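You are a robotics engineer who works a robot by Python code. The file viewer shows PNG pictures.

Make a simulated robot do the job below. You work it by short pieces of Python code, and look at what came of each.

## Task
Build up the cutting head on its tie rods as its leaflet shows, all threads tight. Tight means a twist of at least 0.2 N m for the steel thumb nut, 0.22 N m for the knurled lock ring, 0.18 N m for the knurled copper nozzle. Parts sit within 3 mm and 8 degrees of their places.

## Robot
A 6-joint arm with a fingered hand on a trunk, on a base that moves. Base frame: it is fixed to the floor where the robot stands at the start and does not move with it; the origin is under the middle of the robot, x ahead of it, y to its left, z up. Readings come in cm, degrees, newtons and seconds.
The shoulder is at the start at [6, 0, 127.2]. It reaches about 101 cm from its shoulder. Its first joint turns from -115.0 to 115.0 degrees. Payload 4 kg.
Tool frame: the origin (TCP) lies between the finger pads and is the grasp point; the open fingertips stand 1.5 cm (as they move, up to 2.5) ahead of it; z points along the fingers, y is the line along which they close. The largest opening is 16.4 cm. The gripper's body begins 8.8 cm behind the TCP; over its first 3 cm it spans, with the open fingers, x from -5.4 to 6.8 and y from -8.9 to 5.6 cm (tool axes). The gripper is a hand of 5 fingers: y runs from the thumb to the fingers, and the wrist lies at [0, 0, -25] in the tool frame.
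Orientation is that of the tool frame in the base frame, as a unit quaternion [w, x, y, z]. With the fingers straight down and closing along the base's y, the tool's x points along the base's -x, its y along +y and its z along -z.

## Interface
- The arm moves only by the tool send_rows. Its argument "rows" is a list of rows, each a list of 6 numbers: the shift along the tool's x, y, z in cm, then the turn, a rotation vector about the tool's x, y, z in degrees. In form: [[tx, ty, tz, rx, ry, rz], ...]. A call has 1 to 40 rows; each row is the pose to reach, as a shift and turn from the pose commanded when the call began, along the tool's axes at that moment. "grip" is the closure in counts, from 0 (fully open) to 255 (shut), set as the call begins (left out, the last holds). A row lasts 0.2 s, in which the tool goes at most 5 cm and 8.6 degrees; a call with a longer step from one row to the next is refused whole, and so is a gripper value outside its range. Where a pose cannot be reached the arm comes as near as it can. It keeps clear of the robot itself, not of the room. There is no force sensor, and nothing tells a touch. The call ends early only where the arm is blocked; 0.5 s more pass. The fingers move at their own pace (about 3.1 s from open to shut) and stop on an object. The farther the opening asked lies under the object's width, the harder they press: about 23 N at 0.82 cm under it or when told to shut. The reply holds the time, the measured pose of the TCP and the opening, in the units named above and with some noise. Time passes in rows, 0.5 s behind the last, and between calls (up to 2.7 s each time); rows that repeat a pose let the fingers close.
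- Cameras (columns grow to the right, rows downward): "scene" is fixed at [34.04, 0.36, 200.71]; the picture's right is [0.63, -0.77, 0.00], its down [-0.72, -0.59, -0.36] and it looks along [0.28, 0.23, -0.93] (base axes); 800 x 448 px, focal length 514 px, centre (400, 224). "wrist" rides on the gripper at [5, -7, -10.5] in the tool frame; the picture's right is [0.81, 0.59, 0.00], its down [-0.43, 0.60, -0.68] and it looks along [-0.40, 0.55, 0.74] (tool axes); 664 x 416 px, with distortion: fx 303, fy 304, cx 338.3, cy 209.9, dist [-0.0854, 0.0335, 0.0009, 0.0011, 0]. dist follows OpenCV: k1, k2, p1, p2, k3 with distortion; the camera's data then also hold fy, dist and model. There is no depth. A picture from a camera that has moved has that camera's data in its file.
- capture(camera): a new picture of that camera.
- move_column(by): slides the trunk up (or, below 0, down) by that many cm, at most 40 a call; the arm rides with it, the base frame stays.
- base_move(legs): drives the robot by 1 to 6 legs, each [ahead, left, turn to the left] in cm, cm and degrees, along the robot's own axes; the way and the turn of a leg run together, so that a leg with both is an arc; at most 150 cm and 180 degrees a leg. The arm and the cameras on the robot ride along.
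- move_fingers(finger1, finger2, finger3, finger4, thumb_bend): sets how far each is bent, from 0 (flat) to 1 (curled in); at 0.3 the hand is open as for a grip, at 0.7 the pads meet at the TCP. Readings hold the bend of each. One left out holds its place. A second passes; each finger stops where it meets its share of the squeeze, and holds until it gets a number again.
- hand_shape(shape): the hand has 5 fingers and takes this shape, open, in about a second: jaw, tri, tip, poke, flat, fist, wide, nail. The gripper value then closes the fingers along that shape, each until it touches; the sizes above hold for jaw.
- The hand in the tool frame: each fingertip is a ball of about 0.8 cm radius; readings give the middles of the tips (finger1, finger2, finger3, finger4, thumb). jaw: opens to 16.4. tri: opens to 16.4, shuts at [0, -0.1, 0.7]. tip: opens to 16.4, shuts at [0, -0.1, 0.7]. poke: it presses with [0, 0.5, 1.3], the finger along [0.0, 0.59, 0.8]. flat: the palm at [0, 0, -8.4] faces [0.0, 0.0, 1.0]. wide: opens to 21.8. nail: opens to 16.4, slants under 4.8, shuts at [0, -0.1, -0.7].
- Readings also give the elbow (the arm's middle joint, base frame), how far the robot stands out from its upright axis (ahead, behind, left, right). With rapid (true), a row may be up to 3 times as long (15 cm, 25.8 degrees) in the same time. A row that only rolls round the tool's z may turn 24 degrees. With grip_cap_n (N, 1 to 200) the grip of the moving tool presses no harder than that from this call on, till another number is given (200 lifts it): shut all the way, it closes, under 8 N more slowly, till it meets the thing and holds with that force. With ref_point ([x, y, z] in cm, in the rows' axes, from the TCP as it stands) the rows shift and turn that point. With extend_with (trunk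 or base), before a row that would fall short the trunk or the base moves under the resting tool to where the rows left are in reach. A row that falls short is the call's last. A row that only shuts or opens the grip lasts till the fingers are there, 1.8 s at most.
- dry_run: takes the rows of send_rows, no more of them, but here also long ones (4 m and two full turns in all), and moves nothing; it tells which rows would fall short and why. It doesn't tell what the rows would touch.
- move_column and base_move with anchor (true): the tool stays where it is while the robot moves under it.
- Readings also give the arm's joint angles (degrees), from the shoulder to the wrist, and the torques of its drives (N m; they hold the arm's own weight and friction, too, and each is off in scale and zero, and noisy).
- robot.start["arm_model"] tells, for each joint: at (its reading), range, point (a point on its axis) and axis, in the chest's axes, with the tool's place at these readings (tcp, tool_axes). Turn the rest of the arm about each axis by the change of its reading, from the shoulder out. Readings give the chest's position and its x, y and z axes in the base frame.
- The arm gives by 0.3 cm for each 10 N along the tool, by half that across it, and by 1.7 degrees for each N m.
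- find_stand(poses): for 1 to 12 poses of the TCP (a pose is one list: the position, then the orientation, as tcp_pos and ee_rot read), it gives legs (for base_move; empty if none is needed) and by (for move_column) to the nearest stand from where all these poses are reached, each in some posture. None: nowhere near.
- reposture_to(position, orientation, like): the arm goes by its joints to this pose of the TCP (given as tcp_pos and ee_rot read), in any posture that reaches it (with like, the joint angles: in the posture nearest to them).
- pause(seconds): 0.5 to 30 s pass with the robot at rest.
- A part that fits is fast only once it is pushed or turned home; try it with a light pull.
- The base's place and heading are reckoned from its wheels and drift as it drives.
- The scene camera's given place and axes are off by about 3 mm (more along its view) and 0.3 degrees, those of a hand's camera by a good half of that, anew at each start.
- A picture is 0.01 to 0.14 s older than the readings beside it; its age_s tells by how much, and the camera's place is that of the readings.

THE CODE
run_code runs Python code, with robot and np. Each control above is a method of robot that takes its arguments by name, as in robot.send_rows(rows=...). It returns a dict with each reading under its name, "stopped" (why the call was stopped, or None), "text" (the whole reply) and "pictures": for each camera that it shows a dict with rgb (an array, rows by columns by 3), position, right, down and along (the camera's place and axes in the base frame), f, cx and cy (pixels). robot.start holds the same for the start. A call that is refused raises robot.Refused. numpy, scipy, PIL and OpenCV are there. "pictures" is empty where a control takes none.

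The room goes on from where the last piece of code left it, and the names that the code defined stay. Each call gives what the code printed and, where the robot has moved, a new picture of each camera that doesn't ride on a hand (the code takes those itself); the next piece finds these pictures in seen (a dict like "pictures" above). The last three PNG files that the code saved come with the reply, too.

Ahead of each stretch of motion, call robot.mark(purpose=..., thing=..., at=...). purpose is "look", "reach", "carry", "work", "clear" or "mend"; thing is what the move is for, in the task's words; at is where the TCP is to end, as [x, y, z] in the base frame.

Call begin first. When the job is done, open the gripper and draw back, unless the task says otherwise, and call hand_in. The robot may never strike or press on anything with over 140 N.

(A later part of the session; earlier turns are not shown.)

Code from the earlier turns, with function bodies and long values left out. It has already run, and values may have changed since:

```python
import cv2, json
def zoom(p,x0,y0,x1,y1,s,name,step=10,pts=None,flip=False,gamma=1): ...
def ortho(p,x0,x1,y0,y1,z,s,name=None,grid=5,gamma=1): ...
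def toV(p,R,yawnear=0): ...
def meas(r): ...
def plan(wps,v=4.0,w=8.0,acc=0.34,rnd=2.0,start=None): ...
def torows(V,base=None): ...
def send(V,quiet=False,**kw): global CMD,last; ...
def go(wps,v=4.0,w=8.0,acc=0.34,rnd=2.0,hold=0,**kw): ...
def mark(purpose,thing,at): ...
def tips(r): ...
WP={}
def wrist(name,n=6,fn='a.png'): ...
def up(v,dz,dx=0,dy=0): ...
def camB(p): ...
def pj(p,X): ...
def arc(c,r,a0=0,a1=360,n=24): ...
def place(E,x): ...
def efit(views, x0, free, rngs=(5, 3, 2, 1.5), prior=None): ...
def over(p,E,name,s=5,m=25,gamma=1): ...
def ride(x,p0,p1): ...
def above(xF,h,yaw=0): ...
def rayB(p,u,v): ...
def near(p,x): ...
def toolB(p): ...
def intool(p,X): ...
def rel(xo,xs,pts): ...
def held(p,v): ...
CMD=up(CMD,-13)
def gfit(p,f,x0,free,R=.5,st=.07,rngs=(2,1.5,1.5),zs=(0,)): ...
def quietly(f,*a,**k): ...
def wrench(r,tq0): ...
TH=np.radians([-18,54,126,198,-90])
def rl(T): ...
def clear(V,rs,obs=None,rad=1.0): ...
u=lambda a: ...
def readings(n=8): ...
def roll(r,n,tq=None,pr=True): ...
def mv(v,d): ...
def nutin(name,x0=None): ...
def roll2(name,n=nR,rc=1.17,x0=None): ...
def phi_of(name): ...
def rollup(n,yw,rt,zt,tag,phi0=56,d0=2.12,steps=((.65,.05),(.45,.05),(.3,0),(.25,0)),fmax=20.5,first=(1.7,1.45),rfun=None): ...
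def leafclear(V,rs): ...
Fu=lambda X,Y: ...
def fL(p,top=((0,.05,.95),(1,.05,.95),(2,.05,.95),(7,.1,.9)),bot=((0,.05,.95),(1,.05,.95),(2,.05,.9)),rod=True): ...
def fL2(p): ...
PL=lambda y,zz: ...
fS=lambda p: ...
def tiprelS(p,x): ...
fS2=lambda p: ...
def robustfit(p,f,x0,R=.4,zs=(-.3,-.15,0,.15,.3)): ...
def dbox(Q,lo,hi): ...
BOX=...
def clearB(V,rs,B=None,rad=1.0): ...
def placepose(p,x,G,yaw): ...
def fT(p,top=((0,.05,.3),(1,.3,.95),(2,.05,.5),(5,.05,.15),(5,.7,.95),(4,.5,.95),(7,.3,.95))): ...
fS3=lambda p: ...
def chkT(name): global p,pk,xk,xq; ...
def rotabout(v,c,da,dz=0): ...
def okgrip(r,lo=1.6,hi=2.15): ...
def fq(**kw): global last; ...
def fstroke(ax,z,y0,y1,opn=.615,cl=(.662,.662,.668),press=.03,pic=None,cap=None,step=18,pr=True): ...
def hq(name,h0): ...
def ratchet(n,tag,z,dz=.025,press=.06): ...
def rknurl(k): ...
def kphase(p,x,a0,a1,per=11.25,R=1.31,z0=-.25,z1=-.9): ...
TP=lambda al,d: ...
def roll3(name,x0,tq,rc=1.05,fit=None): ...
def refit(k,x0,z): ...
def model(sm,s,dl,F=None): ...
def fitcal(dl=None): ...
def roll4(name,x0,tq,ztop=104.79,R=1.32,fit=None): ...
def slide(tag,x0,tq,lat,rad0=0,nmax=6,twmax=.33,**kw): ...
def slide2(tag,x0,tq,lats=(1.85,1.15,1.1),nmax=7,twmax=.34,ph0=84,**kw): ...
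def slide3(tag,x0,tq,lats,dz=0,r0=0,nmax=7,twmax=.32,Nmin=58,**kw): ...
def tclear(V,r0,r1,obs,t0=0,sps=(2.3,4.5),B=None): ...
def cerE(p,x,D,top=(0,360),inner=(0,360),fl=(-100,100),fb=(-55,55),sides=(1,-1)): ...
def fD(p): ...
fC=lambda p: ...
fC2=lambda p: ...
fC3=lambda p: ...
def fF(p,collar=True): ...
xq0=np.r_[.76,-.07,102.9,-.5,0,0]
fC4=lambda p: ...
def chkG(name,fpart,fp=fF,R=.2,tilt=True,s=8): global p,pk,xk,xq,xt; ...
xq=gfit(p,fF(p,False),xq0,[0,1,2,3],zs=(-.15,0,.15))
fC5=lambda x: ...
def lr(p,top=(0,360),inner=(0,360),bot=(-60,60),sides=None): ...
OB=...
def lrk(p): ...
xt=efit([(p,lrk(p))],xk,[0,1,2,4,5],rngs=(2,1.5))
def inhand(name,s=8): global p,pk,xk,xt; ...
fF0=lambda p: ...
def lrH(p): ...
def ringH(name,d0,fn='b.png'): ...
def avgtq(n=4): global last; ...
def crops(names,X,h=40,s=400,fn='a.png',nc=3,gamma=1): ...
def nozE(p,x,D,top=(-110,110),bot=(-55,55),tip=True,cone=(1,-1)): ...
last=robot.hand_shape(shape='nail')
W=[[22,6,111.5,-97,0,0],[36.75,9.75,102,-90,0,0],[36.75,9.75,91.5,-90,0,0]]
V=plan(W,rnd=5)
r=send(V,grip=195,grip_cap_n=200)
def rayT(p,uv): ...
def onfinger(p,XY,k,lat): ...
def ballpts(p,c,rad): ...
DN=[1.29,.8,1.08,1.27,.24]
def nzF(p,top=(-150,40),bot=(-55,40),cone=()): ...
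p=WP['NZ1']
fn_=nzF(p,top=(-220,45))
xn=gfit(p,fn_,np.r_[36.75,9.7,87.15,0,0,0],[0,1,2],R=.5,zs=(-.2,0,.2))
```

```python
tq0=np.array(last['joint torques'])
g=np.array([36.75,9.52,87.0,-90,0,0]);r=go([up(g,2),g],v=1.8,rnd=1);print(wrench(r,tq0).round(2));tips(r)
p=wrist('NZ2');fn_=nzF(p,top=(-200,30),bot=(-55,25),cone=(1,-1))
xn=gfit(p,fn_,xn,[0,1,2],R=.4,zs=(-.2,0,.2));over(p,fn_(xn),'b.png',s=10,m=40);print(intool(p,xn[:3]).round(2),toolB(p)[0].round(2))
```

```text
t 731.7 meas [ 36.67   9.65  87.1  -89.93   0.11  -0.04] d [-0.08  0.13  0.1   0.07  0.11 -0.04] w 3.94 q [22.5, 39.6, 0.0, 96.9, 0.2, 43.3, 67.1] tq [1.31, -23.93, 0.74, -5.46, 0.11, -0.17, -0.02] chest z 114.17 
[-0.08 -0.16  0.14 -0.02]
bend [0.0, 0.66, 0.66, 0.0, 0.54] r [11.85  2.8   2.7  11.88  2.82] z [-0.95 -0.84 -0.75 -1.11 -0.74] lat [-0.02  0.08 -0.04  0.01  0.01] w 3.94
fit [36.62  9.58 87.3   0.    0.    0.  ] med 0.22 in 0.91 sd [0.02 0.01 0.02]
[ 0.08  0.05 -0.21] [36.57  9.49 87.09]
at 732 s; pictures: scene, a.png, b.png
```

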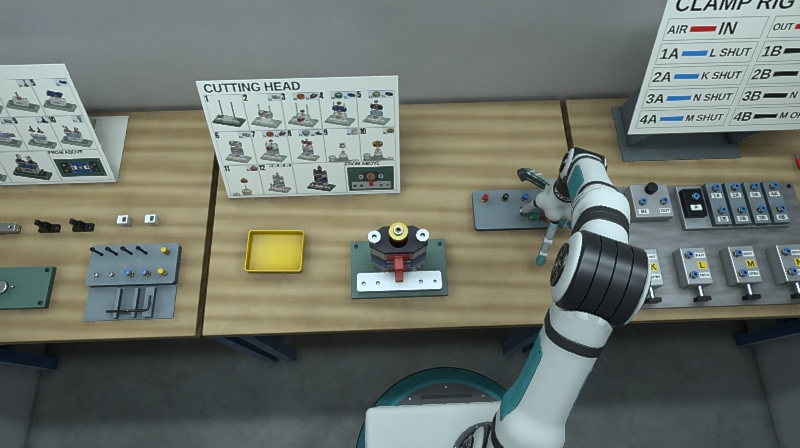

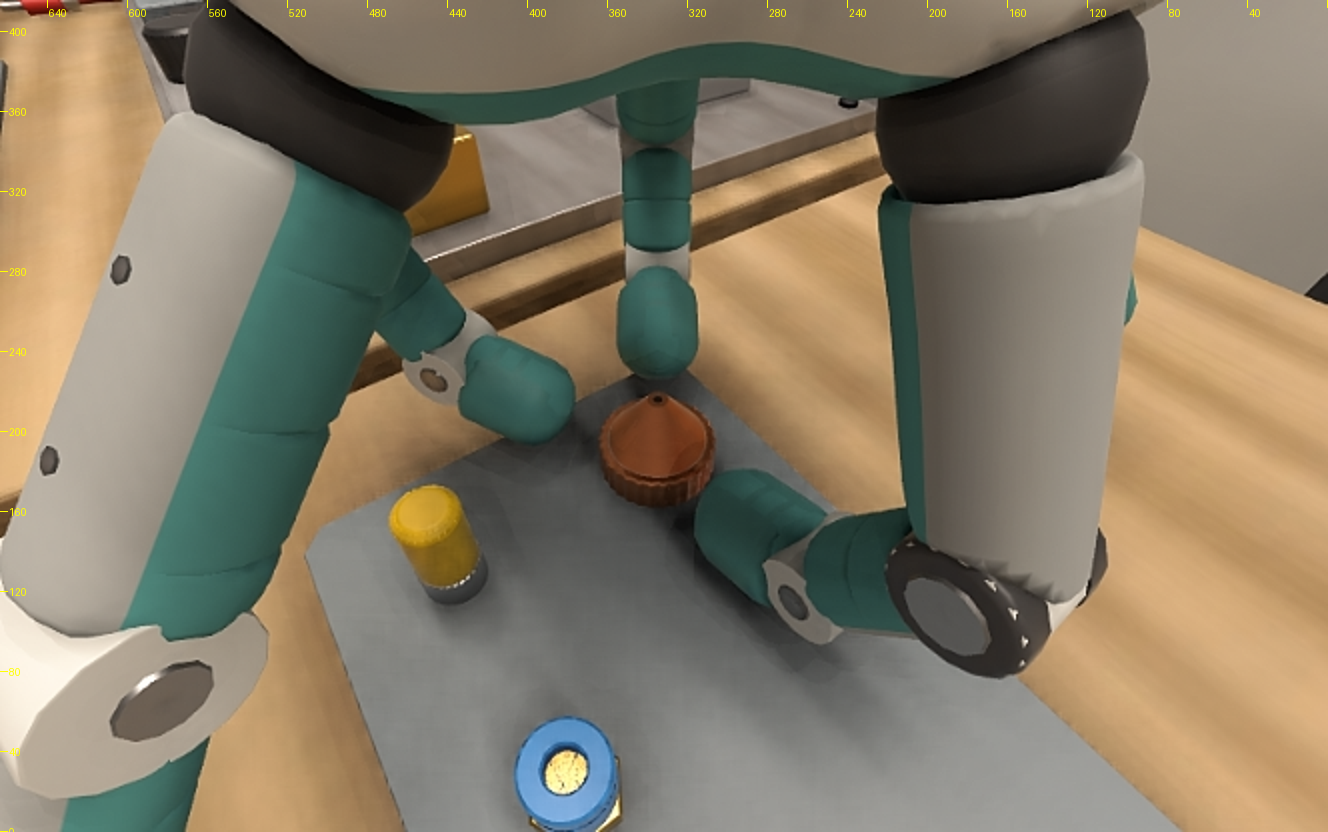

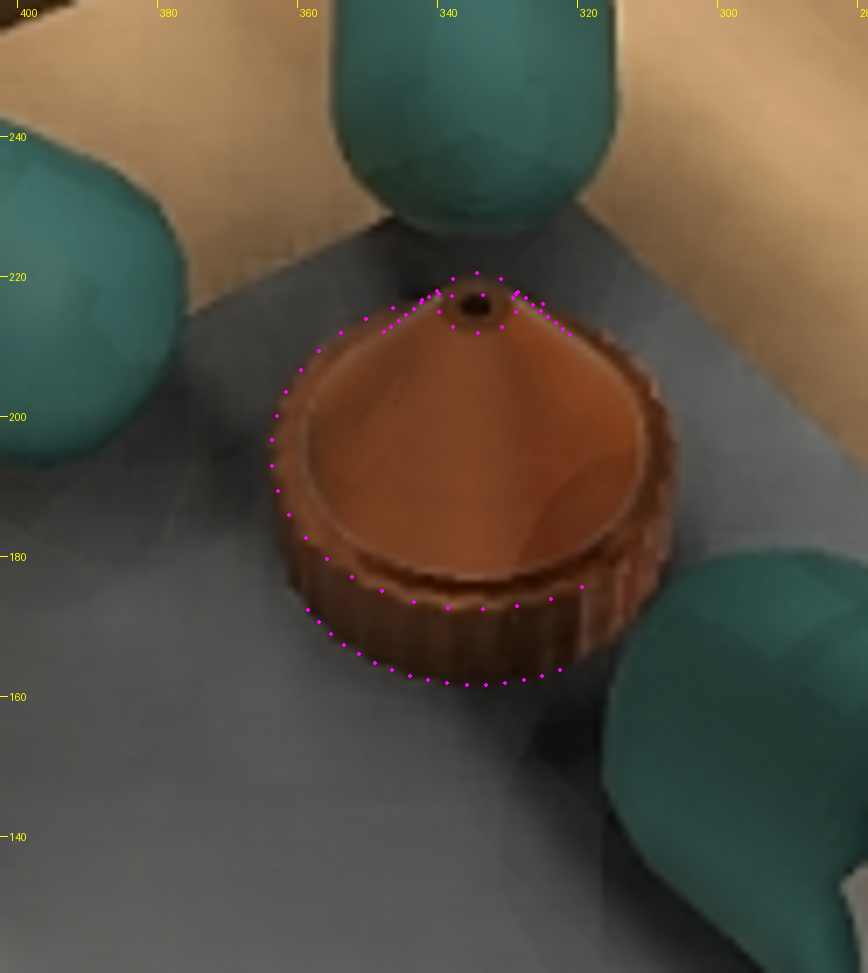

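```python
tq0=np.array(last['joint torques'])
for dz in (-.4,-.2,-.15):
    r=send([up(CMD,dz)],quiet=True);w=wrench(r,tq0);print(CMD[2].round(2),toV(*meas(r),CMD[3]).round(2),w.round(2),rl(r['fingertips'])[2])
    if w[2]>2.2: break
p=wrist('NZ3');fn_=nzF(p,top=(-130,130),bot=(-55,25),cone=(1,-1))
xn=gfit(p,fn_,xn,[0,1,2],R=.4,zs=(-.2,0,.2));over(p,fn_(xn),'b.png',s=10,m=40);print(intool(p,xn[:3]).round(2),toolB(p)[0].round(2))
```

```text
86.6 [ 36.6    9.56  86.62 -89.93   0.11  -0.04] [ 0.14 -0.04  0.22  0.  ] [-0.95 -0.84 -0.75 -1.11 -0.74]
86.4 [ 36.66   9.54  86.59 -89.93   0.11  -0.04] [0.45 0.31 2.38 0.03] [-0.95 -0.77 -0.75 -1.11 -0.79]
fit [36.6   9.46 87.25  0.    0.    0.  ] med 0.25 in 0.82 sd [0.02 0.01 0.02]
[ 0.09  0.11 -0.65] [36.5   9.37 86.6 ]
at 733 s; pictures: scene, a.png, b.png
```

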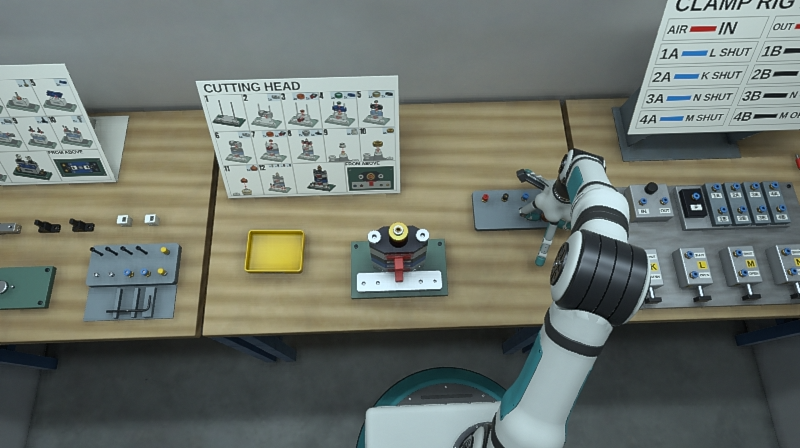

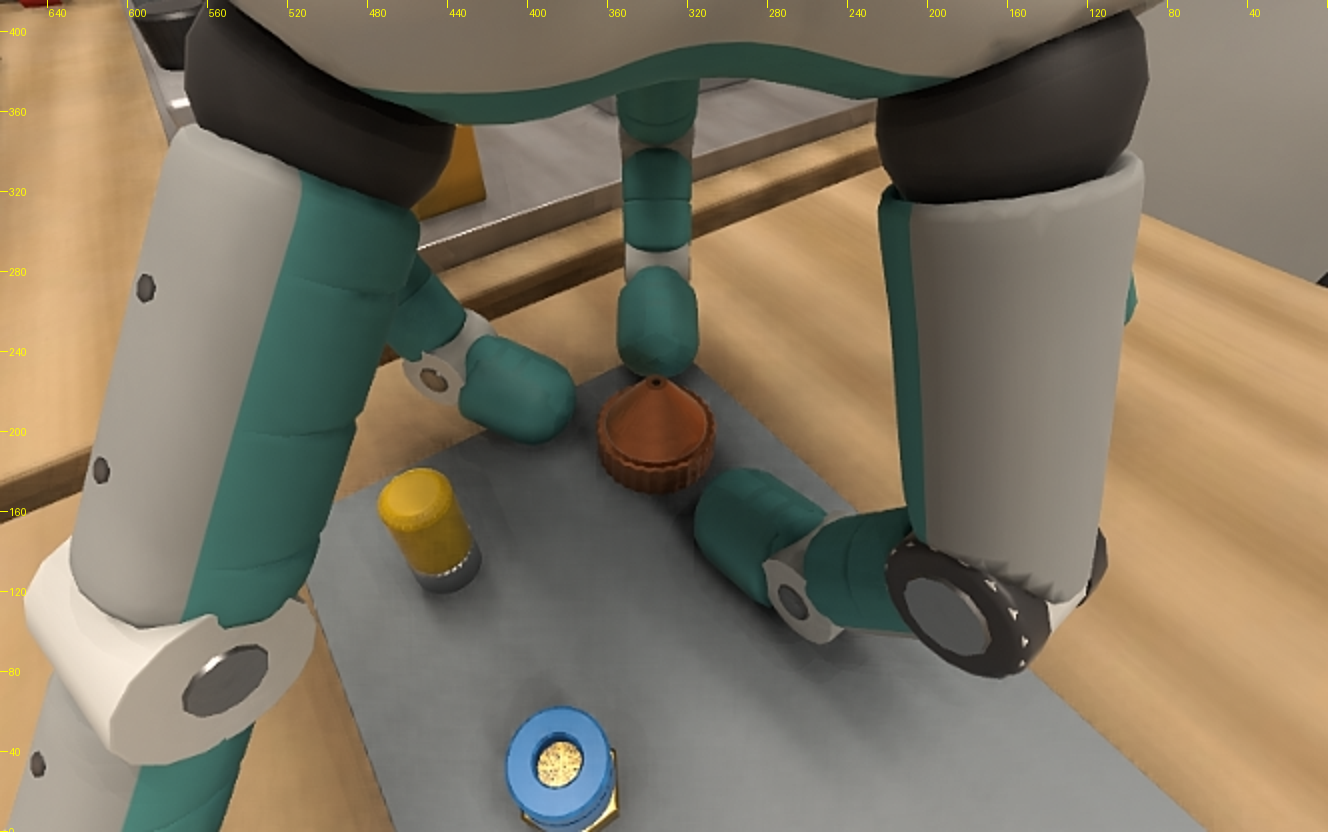

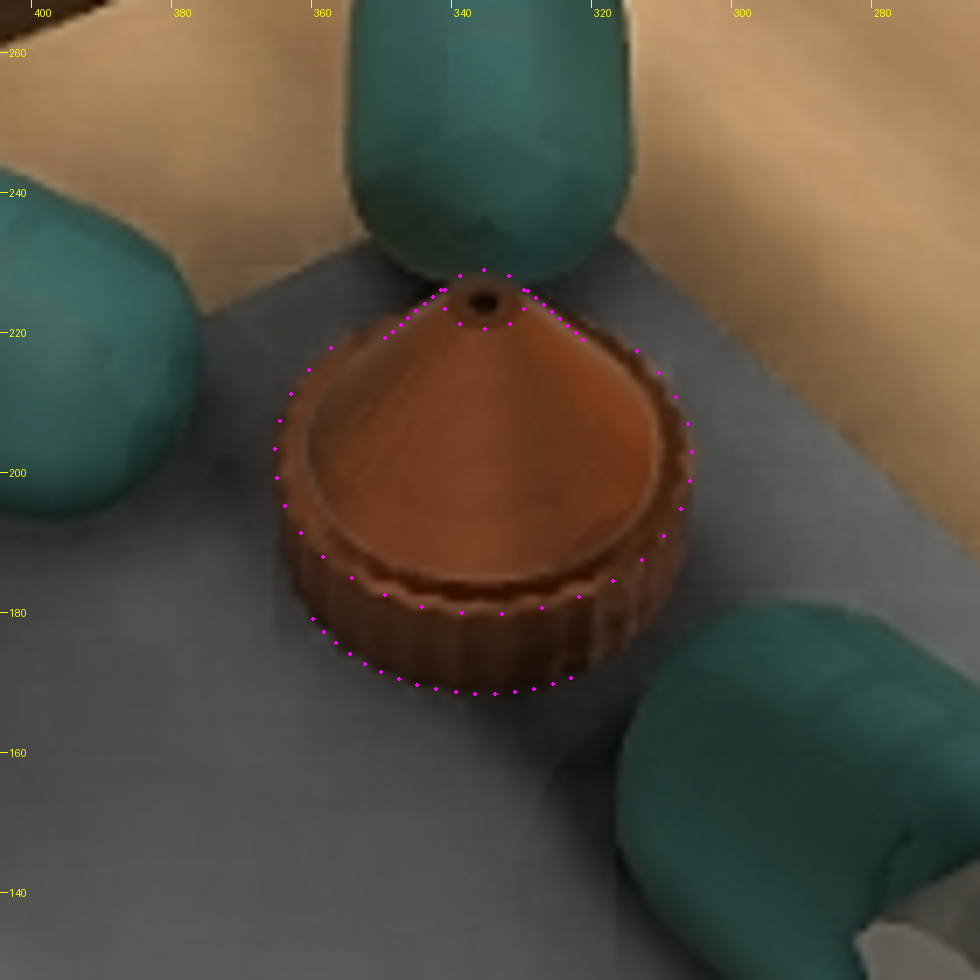

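```python
r=send([CMD],grip=255,grip_cap_n=5);print(wrench(r,tq0).round(2));tips(r)
p=wrist('NZ4');fn_=nzF(p,top=(-75,15),bot=(-55,5),cone=(1,-1))
xn=gfit(p,fn_,xn,[0,1,2],R=.2,zs=(-.1,0,.1));over(p,fn_(xn),'b.png',s=10,m=40,gamma=.7);print(intool(p,xn[:3]).round(2),toolB(p)[0].round(2))
```

```text
t 733.3 meas [ 36.66   9.54  86.57 -89.93   0.11  -0.04] d [-0.09  0.02  0.17  0.07  0.11 -0.04] w 2.94 q [22.5, 40.1, 0.0, 96.9, 0.1, 42.7, 67.1] tq [1.16, -22.33, 0.89, -4.92, 0.11, -0.04, -0.01] chest z 114.17 
[-0.34 -0.26  1.8   0.01]
bend [0.0, 0.69, 0.69, 0.0, 0.58] r [11.85  2.22  2.19 11.88  2.09] z [-0.95 -0.75 -0.83 -1.11 -0.83] lat [-0.02  0.02  0.05  0.01 -0.01] w 2.94
fit [36.63  9.5  87.33  0.    0.    0.  ] med 0.15 in 0.93 sd [0.02 0.01 0.02]
[ 0.12  0.13 -0.7 ] [36.49  9.38 86.63]
at 733 s; pictures: scene, a.png, b.png
```

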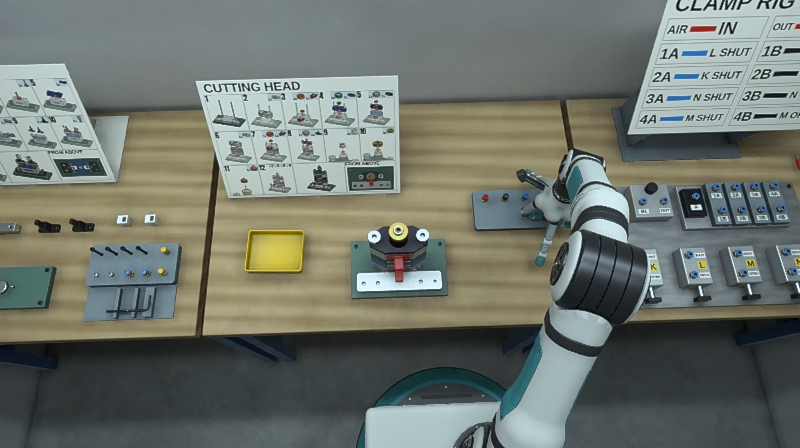

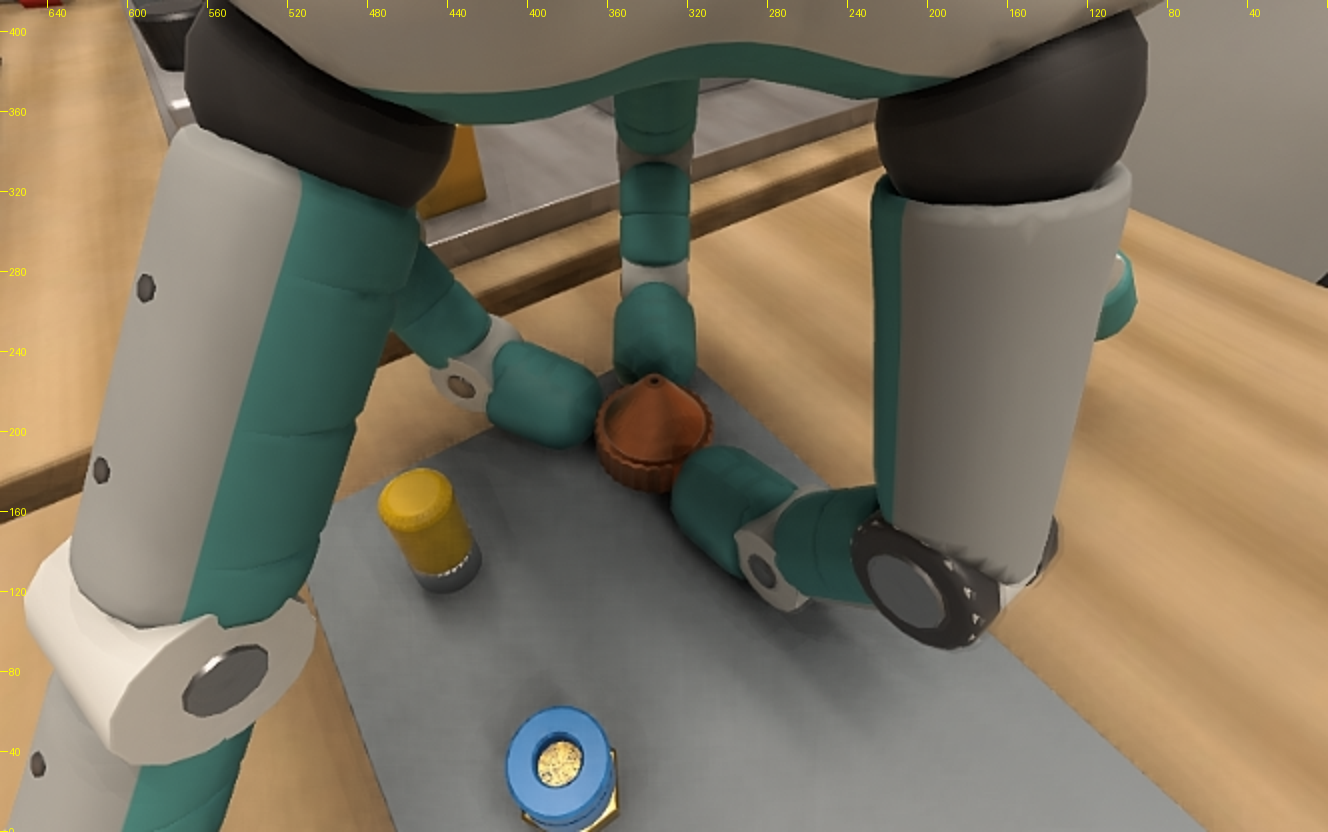

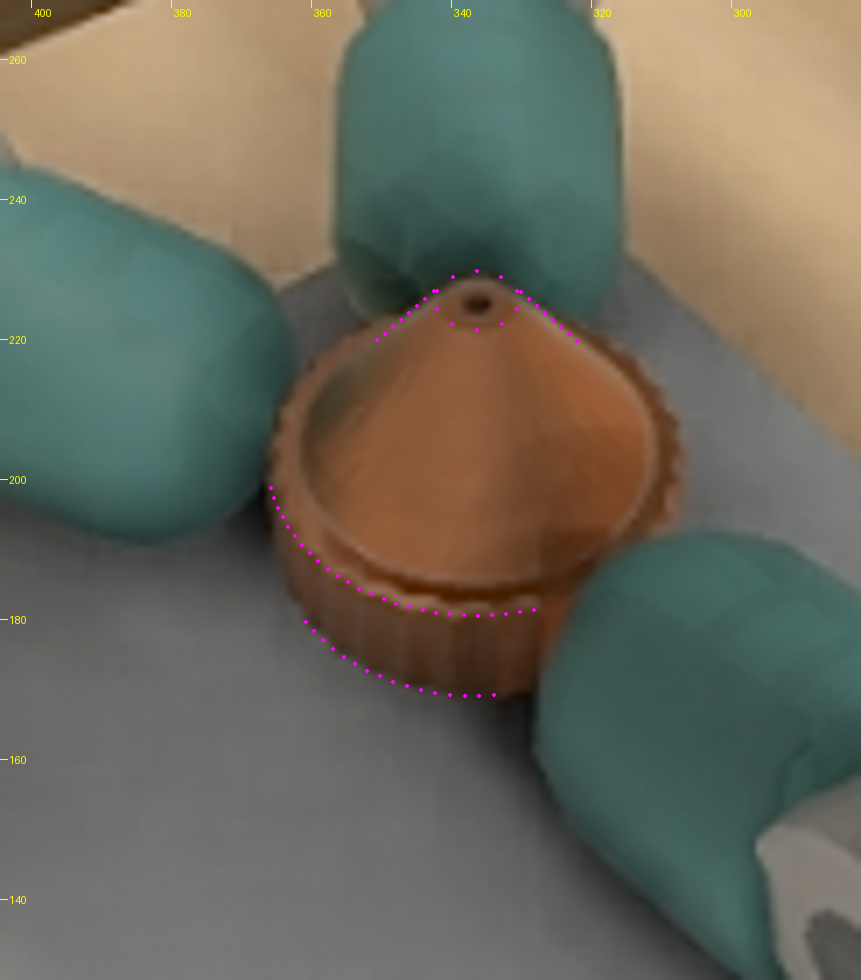

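```python
mark('carry','knurled copper nozzle',[0.75,0.1,109])
pk=WP['NZ4'];xk=xn.copy()
nzk=lambda p:nzF(p,top=(-75,15),bot=(-55,5),cone=(1,-1))
def inhand(name,fk,s=10,m=40,R=.25,zs=(-.4,-.2,0,.2),fn='b.png'):
    global pk,xk,p,xt
    p=wrist(name,fn=None);xk=ride(xk[:6],pk,p);xk=quietly(gfit,p,fk(p),xk,[0,1,2],R=R,zs=zs);xt=efit([(p,fk(p))],xk,[0,1,2,4,5],rngs=(2,1.5));over(p,fk(p)(xk),fn,s=s,m=m,gamma=.7);print('tool',intool(p,xk[:3]).round(3),intool(p,xt[:3]).round(3));pk=p
r=send([up(CMD,.0),up(CMD,.25),up(CMD,.55)]);print(wrench(r,tq0).round(2));tips(r);inhand('NZ5',nzk)
```

```text
t 734.5 meas [ 36.86   9.43  87.2  -89.93   0.11  -0.04] d [ 0.11 -0.09  0.25  0.07  0.11 -0.04] w 2.24 q [22.6, 39.5, 0.0, 97.2, 0.2, 43.1, 67.0] tq [0.84, -23.34, 0.82, -5.86, 0.11, -0.08, 0.03] chest z 114.17 
[-0.05 -0.36 -0.44  0.03]
bend [0.17, 0.71, 0.71, 0.16, 0.59] r [10.25  1.99  1.87 10.53  1.93] z [ 0.08 -0.79 -0.82 -0.08 -0.74] lat [ 0.07 -0.04 -0.02 -0.04 -0.01] w 2.24
fit [36.79  9.5  87.76  0.1  -0.01  0.11] med 0.3 in 0.79 sd [0.02 0.01 0.03]
fit [36.75  9.52 87.83  0.1  -1.4  -1.77] med 0.15 in 0.9 sd [0.02 0.01 0.02 0.41 0.62]
tool [ 0.118  0.148 -0.639] [ 0.142  0.111 -0.708]
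at 735 s; pictures: scene, b.png
```

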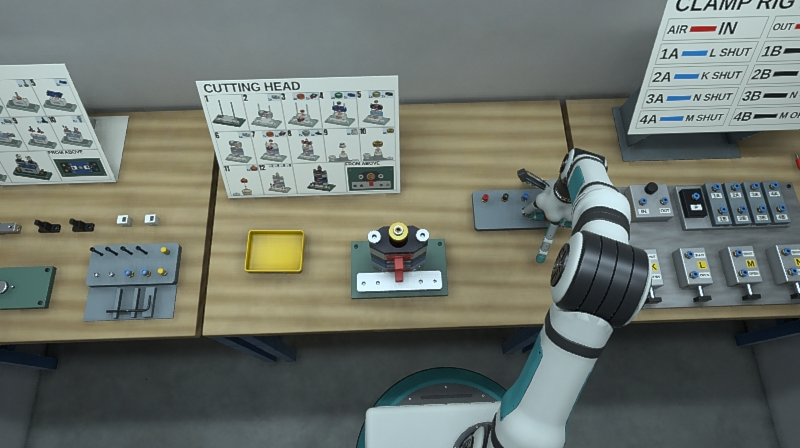

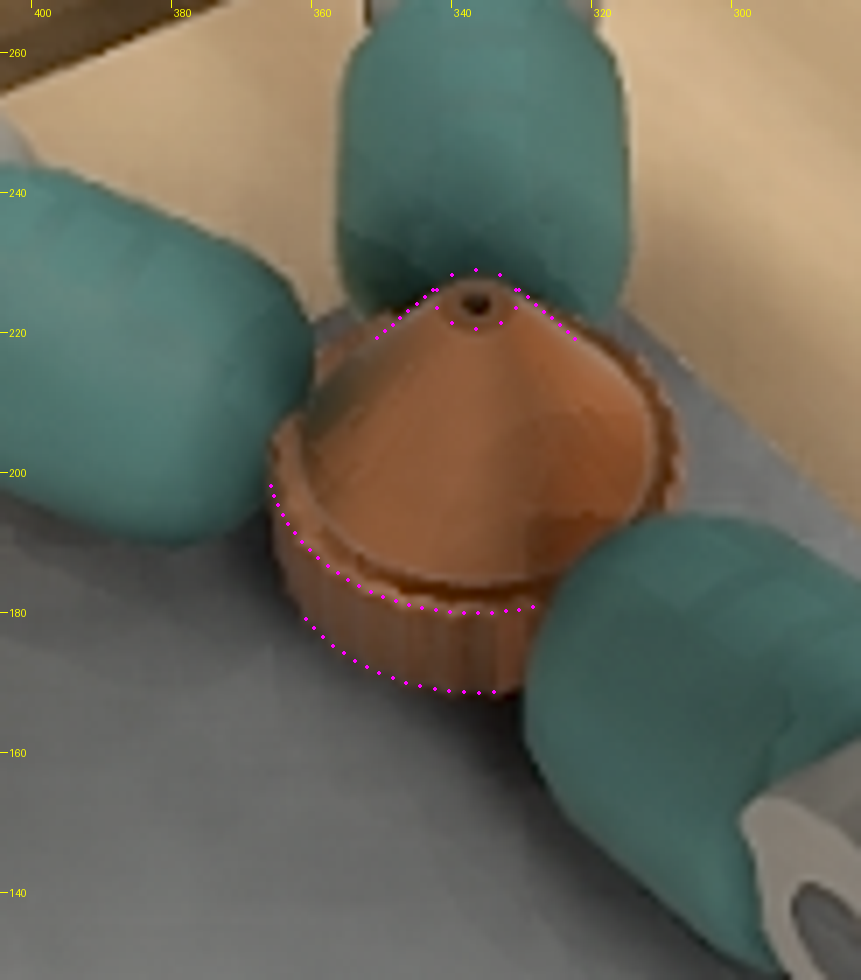

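```python
r=send([up(CMD,.5),up(CMD,1.2),up(CMD,1.9),up(CMD,2.4)]);print(wrench(r,tq0).round(2));tips(r);inhand('NZ6',nzk);zoom(p,0,0,664,416,2,'a.png',step=40,flip=True)
```

```text
t 735.7 meas [ 36.59   9.66  89.46 -89.93   0.11  -0.04] d [-0.16  0.14  0.11  0.07  0.11 -0.04] w 2.25 q [22.6, 37.0, 0.0, 97.2, 0.1, 45.6, 67.0] tq [1.22, -22.97, 0.8, -6.05, 0.08, -0.06, -0.02] chest z 114.17 
[-0.18 -0.05 -0.5  -0.  ]
bend [0.15, 0.71, 0.71, 0.22, 0.59] r [10.68  1.99  1.87  9.96  1.93] z [-0.21 -0.79 -0.82  0.19 -0.77] lat [ 0.02 -0.04 -0.02 -0.02  0.07] w 2.25
fit [36.76  9.32 90.04  0.   -0.02  0.05] med 0.4 in 0.65 sd [0.02 0.01 0.03]
fit [36.71  9.29 89.98  0.    1.    6.91] med 0.3 in 0.84 sd [0.03 0.02 0.04 0.59 0.78]
tool [ 0.053  0.216 -0.57 ] [ 0.018  0.165 -0.514]
at 736 s; pictures: scene, b.png, a.png
```

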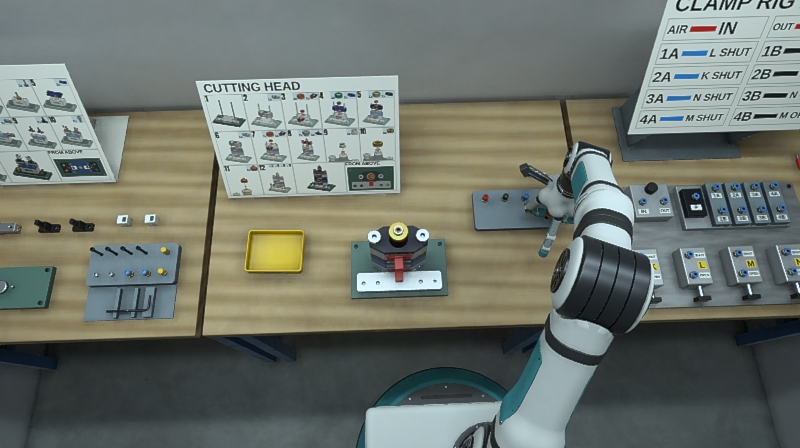

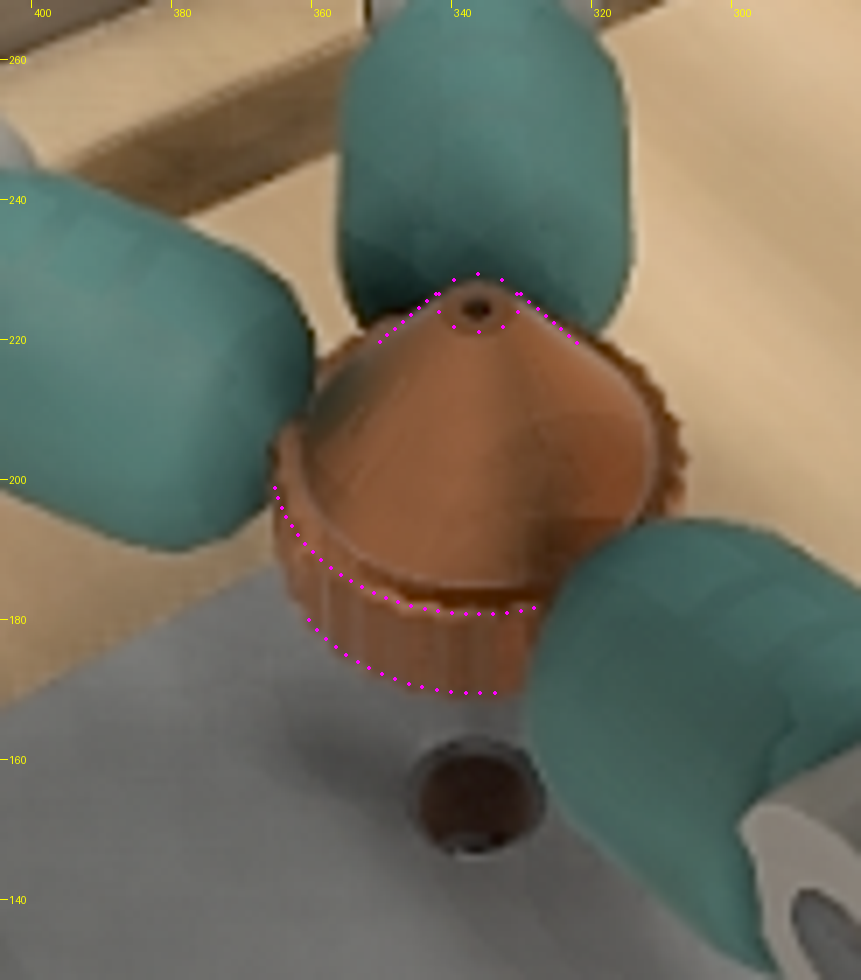

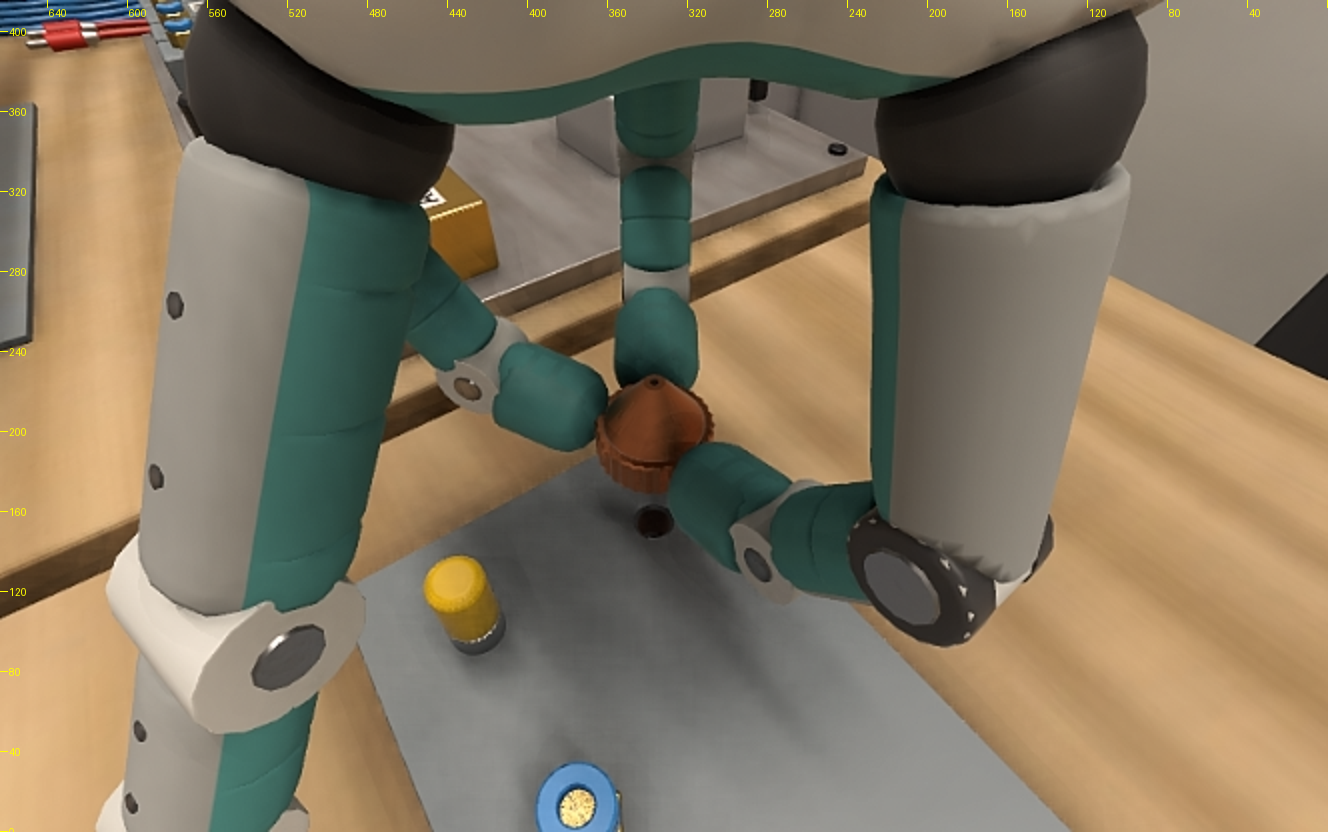

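```python
W=[[36.75,9.52,97,-80,0,0],[17,4.5,111.8,-10,0,0],[0.76,0.1,111.6,33,0,0],[0.76,0.1,109.9,33,0,0]]
V=plan(W,v=3.2,w=7.5,acc=.2,rnd=4);rs=[9.5,1.9,1.9,9.5,1.9];print(len(V),clear(V[:-2],rs,OB),clearB(V[3:],rs,{k:BOX[k] for k in('hold','rig','stackC','stackA')}))
print(V.round(1)[:,[0,2,3]].tolist());print(robot.dry_run(rows=torows(V))['text'])
```

```text
22 {'cone': [4.12, 3.42, 3.64, 9.45, 3.55], 'cer': [1.85, 1.04, 1.77, 9.17, 1.55], 'nutR': [5.25, 5.4, 5.2, 6.52, 4.79], 'nutL': [6.1, 5.42, 6.78, 14.37, 7.07], 'yel': [2.83, 2.69, 4.79, 12.65, 3.61], 'blu': [2.6, 6.09, 7.46, 12.66, 4.08], 'blk': [6.04, 10.46, 11.39, 14.19, 6.43], 'red': [9.82, 14.39, 15.73, 16.86, 9.59], 'ring': [2.43, 1.75, 1.93, 8.48, 1.84]} {'hold': [7.3, 7.3, 7.3, 10.3, 7.3], 'rig': [14.4, 8.5, 7.8, 11.7, 12.0], 'stackC': [7.0, 5.3, 5.4, 6.2, 5.3], 'stackA': [7.1, 5.3, 5.3, 7.8, 5.3]}
[[36.8, 90.0, -89.2], [36.8, 91.2, -87.6], [36.7, 93.0, -85.2], [36.4, 95.5, -81.2], [35.1, 98.1, -74.3], [33.1, 99.7, -67.1], [31.1, 101.2, -59.9], [29.1, 102.8, -52.7], [27.0, 104.3, -45.5], [25.0, 105.8, -38.3], [23.0, 107.3, -31.1], [20.9, 108.9, -23.9], [18.9, 110.3, -16.7], [16.6, 111.3, -9.5], [14.1, 111.7, -2.3], [11.4, 111.7, 4.9], [8.7, 111.7, 12.1], [5.9, 111.7, 19.3], [3.8, 111.6, 25.1], [2.1, 111.1, 29.3], [1.2, 110.3, 31.8], [0.8, 109.9, 33.0]]
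every row is in reach
fingertips at the last pose, as now bent (base frame): [[49.9, 21.2, 110.2], [60.0, 23.6, 110.9], [62.1, 22.9, 110.9], [68.9, 16.2, 109.8], [60.1, 19.9, 110.8]]
at 736 s; pictures: scene
```

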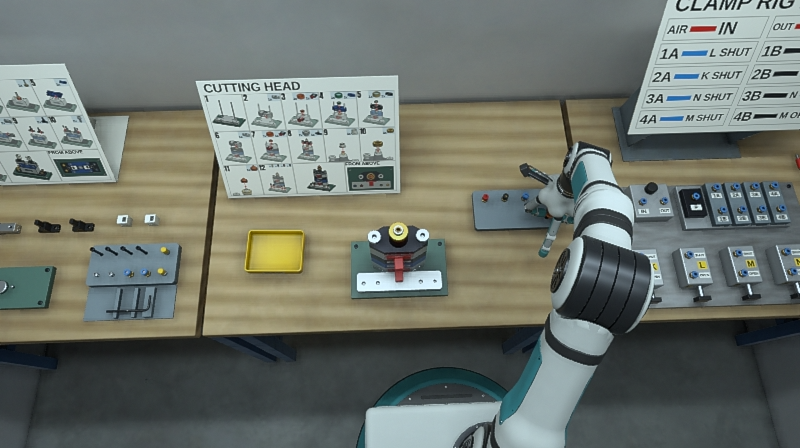

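```python
r=send(V);tips(r);tqA=np.array(r['joint torques'])
NZT=np.array([.10,.12,-.66])
def shift(p,q,box=(322,195,352,232)):
    x0,y0,x1,y1=box;a=cv2.resize(p['rgb'][y0:y1,x0:x1].astype(np.float32),None,fx=5,fy=5,interpolation=cv2.INTER_CUBIC);b_=cv2.resize(q['rgb'][y0-8:y1+8,x0-8:x1+8].astype(np.float32),None,fx=5,fy=5,interpolation=cv2.INTER_CUBIC)
    m=cv2.matchTemplate(b_,a,cv2.TM_CCOEFF_NORMED);_,s,_,l=cv2.minMaxLoc(m);return np.array(l)/5-8,round(s,2)
def chkN(name):
    global p,xq
    p=WP[name] if name in WP else wrist(name,fn=None)
    xq=quietly(gfit,p,fF(p,False),xq0,[0,1,2,3],zs=(-.15,0,.15))
    xk=held(p,NZT);print('shift of the tip',shift(WP['NZ5'],p,(329,218,344,230)),'of the knurl',shift(WP['NZ5'],p,(332,166,358,192)))
    fr=lambda x:np.r_[arc(x[:3],1.81,near(p,x)-95,near(p,x)+10,16),arc(x[:3]-[0,0,1.32],1.81,near(p,x)-55,near(p,x)+15,12)]
    xr=quietly(gfit,p,fr,above(xq,4.6),[0,1],R=.15)
    print('nozzle knurl top rel. plate',rel(xk,xq,[[0,0,0]])[0],'ring rel. plate',rel(xr,xq,[[0,0,0]])[0])
    over(p,np.r_[fF(p,False)(xq),nzk(p)(xk),fr(xr)],'b.png',gamma=.6,s=8)
chkN('NZ7');zoom(p,0,0,664,416,2,'a.png',step=40,flip=True)
```

```text
t 741.1 meas [  0.62  -0.04 110.17  32.97   0.01   0.16] d [-0.14 -0.14  0.27 -0.03  0.01  0.16] w 2.26 q [-18.8, 4.2, 0.0, 111.3, 0.1, 64.4, -14.6] tq [1.55, -14.68, 0.74, -6.84, 0.12, -0.12, -0.07] chest z 114.14 
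bend [0.15, 0.71, 0.71, 0.23, 0.59] r [10.68  2.04  1.89  9.88  1.93] z [-0.21 -0.86 -0.82  0.35 -0.77] lat [0.02 0.06 0.09 0.07 0.07] w 2.26
fit [  0.74   0.05 102.86  -0.52   0.     0.  ] med 0.2 in 0.92 sd [0.01 0.01 0.02 0.08]
shift of the tip (array([0.6, 0.6]), 0.8) of the knurl (array([1., 0.]), 0.47)
fit [  0.73   0.01 107.46  -0.52   0.     0.  ] med 0.18 in 0.82 sd [0.01 0.01]
nozzle knurl top rel. plate [-0.19 -0.01  7.97] ring rel. plate [-0.01 -0.04  4.6 ]
at 741 s; pictures: scene, b.png, a.png
```

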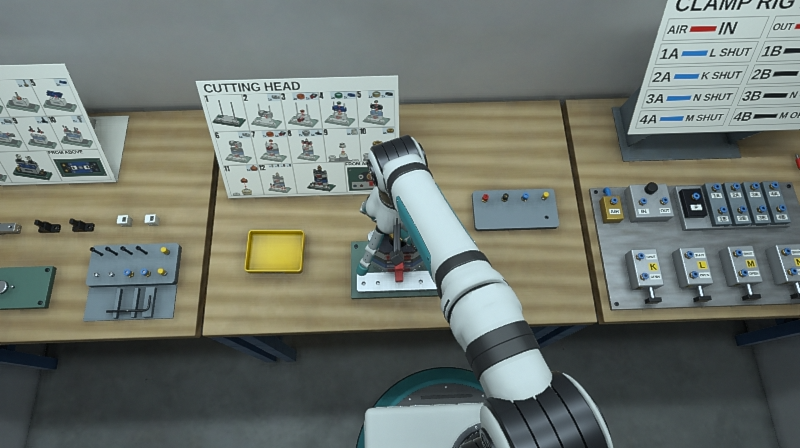

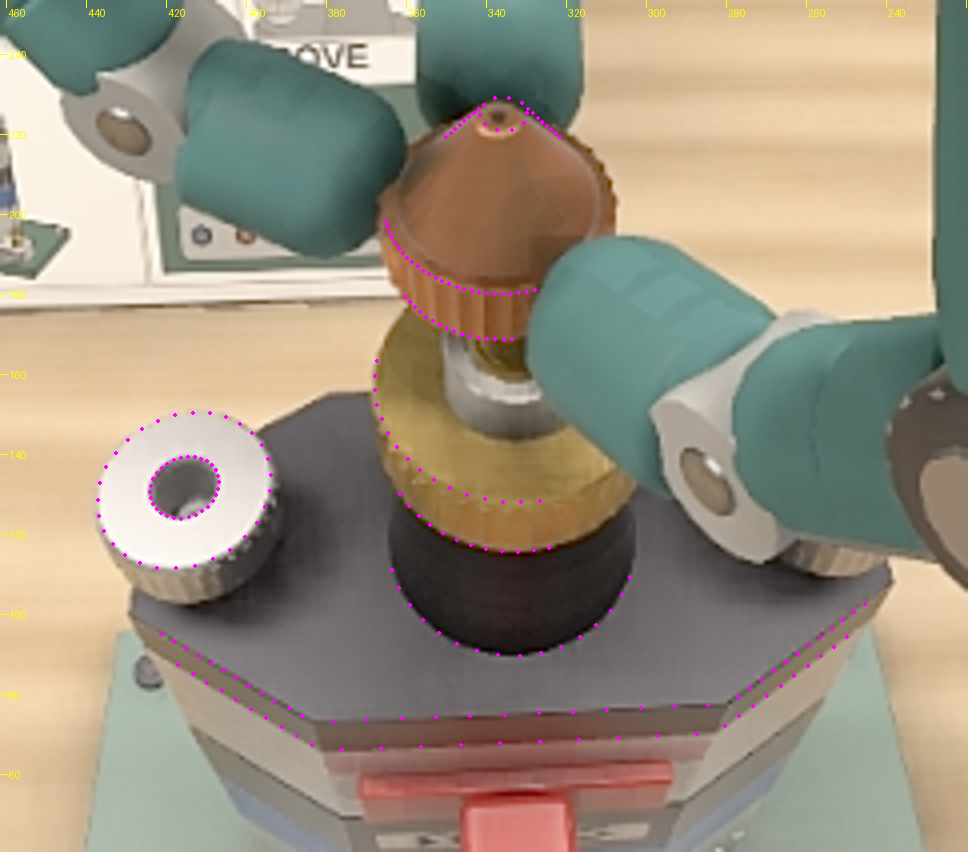

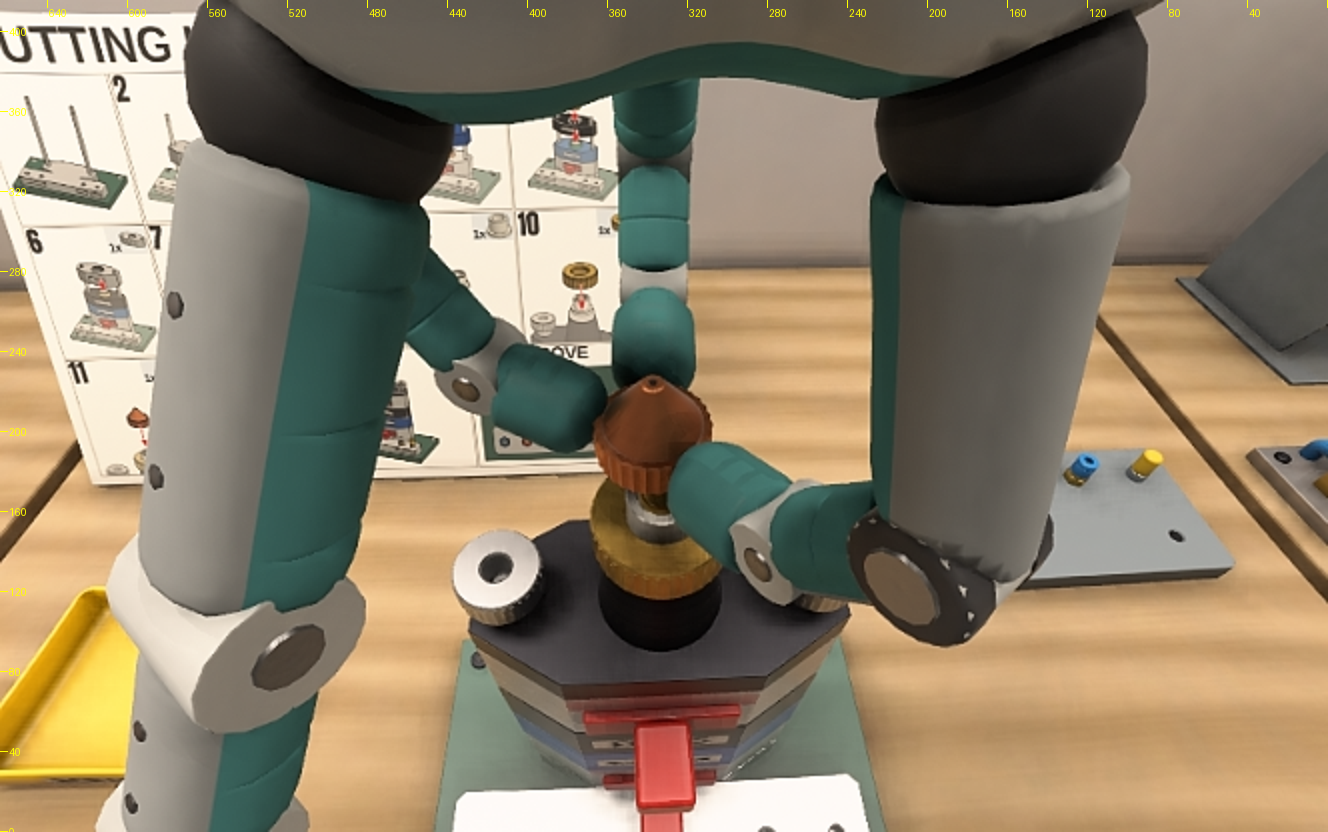

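```python
p=WP['NZ7']
def nz2(p):
    def f(x):
        R_,h,hc=x[6:9];a=near(p,x[:6])
        E=np.r_[arc([0,0,0],R_,a-80,a+15,16),arc([0,0,0],R_,a+85,a+140,10),arc([0,0,-h],R_,a-60,a+15,16),arc([0,0,hc],.11,0,360,8),arc([0,0,0],1.1,a-70,a+20,0)]
        return place(E,x[:6])
    return f
for R_ in (1.27,1.3):
    x=efit([(p,nz2(p))],np.r_[held(p,NZT),R_,.8,1.2],[0,1,2,7,8],rngs=(2,1.5,1.2));print(intool(p,x[:3]).round(2),rel(x[:6],xq,[[0,0,0]]))
over(p,nz2(p)(x),'a.png',s=12,m=12,gamma=.7)
# same model on the views where it stood on the holder
for n in ['NZ1','NZ2','NZ3']:
    q=WP[n];x=efit([(q,nz2(q))],np.r_[36.62,9.5,87.2,0,0,0,1.3,.8,1.2],[0,1,2,7,8],rngs=(3,2,1.5,1.2));print(intool(q,x[:3]).round(2))
```

```text
fit [  0.49   0.14 110.79   0.     0.     0.     1.27   0.92   1.13] med 0.21 in 0.94 sd [0.01 0.03 0.04 0.01 0.02]
[ 0.1   0.23 -0.61] [[-0.25  0.09  7.92]]
fit [  0.5    0.35 110.55   0.     0.     0.     1.3    0.94   1.16] med 0.19 in 0.96 sd [0.01 0.03 0.04 0.01 0.02]
[-0.02  0.4  -0.38] [[-0.24  0.29  7.69]]
fit [36.88  9.38 86.67  0.    0.    0.    1.3   0.83  1.32] med 0.12 in 0.92 sd [0.06 0.04 0.15 0.02 0.05]
[-0.32  0.3   4.94]
fit [36.97  9.35 86.86  0.    0.    0.    1.3   0.97  1.24] med 0.22 in 0.92 sd [0.03 0.02 0.04 0.02 0.02]
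[-0.14  0.4   0.23]
fit [36.78  9.33 86.95  0.    0.    0.    1.3   0.81  1.31] med 0.17 in 0.9 sd [0.02 0.02 0.04 0.01 0.02]
[-0.04  0.29 -0.36]
at 741 s; pictures: a.png
```

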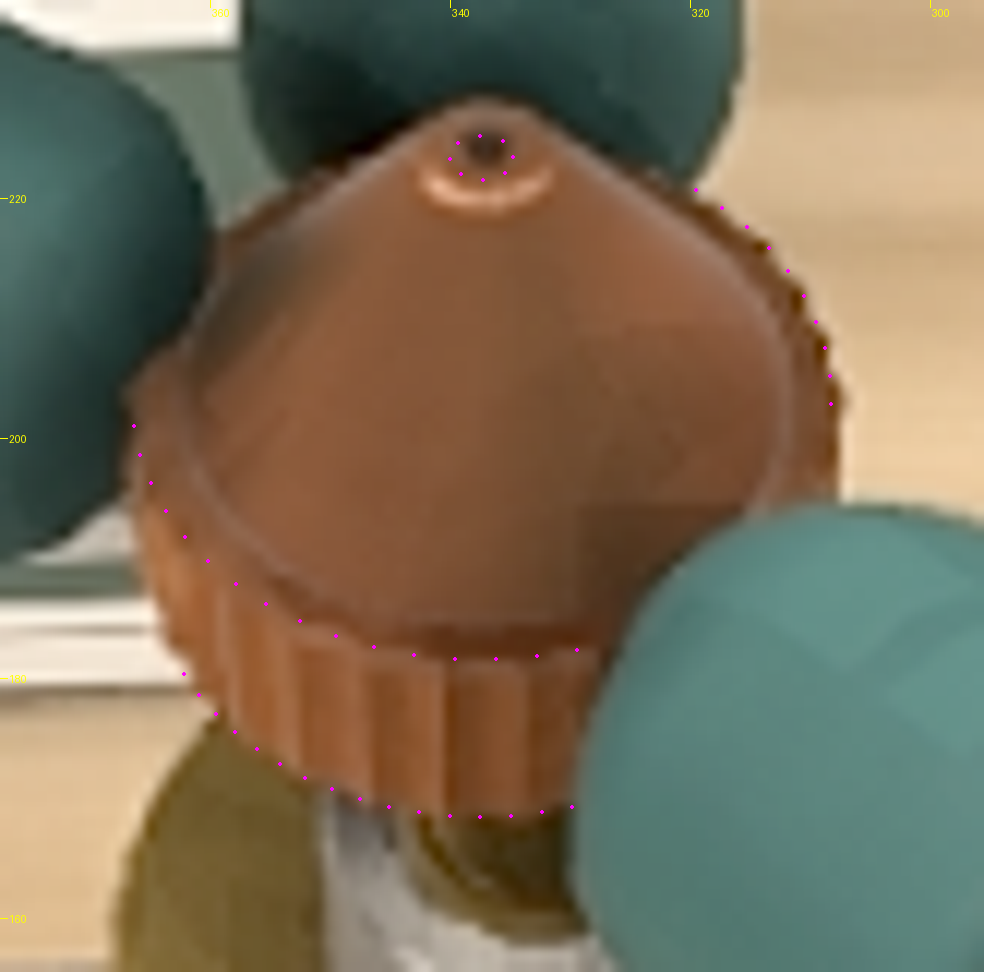

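```python
NZT=np.array([.17,.12,-.74]);DN=[1.26,.9,1.06,1.15,.24]
g=up(CMD,-.7,.18,0.0);r=send([up(g,.4),g]);print(wrench(r,tqA).round(2));chkN('NZ8')
```

```text
t 742.0 meas [  0.94  -0.11 109.43  32.97   0.01   0.16] d [ 0.   -0.21  0.23 -0.03  0.01  0.16] w 2.26 q [-18.4, 4.4, 0.0, 112.1, 0.1, 63.4, -15.0] tq [0.96, -14.37, 0.77, -7.21, 0.08, -0.09, 0.0] chest z 114.14 
[ 0.1  -0.02 -0.58  0.05]
fit [  0.77  -0.06 102.99  -0.49   0.     0.  ] med 0.21 in 0.87 sd [0.01 0.01 0.02 0.07]
shift of the tip (array([0.6, 0.6]), 0.8) of the knurl (array([0.8, 0.4]), 0.31)
fit [  0.74  -0.09 107.59  -0.49   0.     0.  ] med 0.19 in 0.96 sd [0.01 0.01]
nozzle knurl top rel. plate [ 0.07 -0.06  7.32] ring rel. plate [-0.03 -0.03  4.6 ]
at 742 s; pictures: scene, b.png
```

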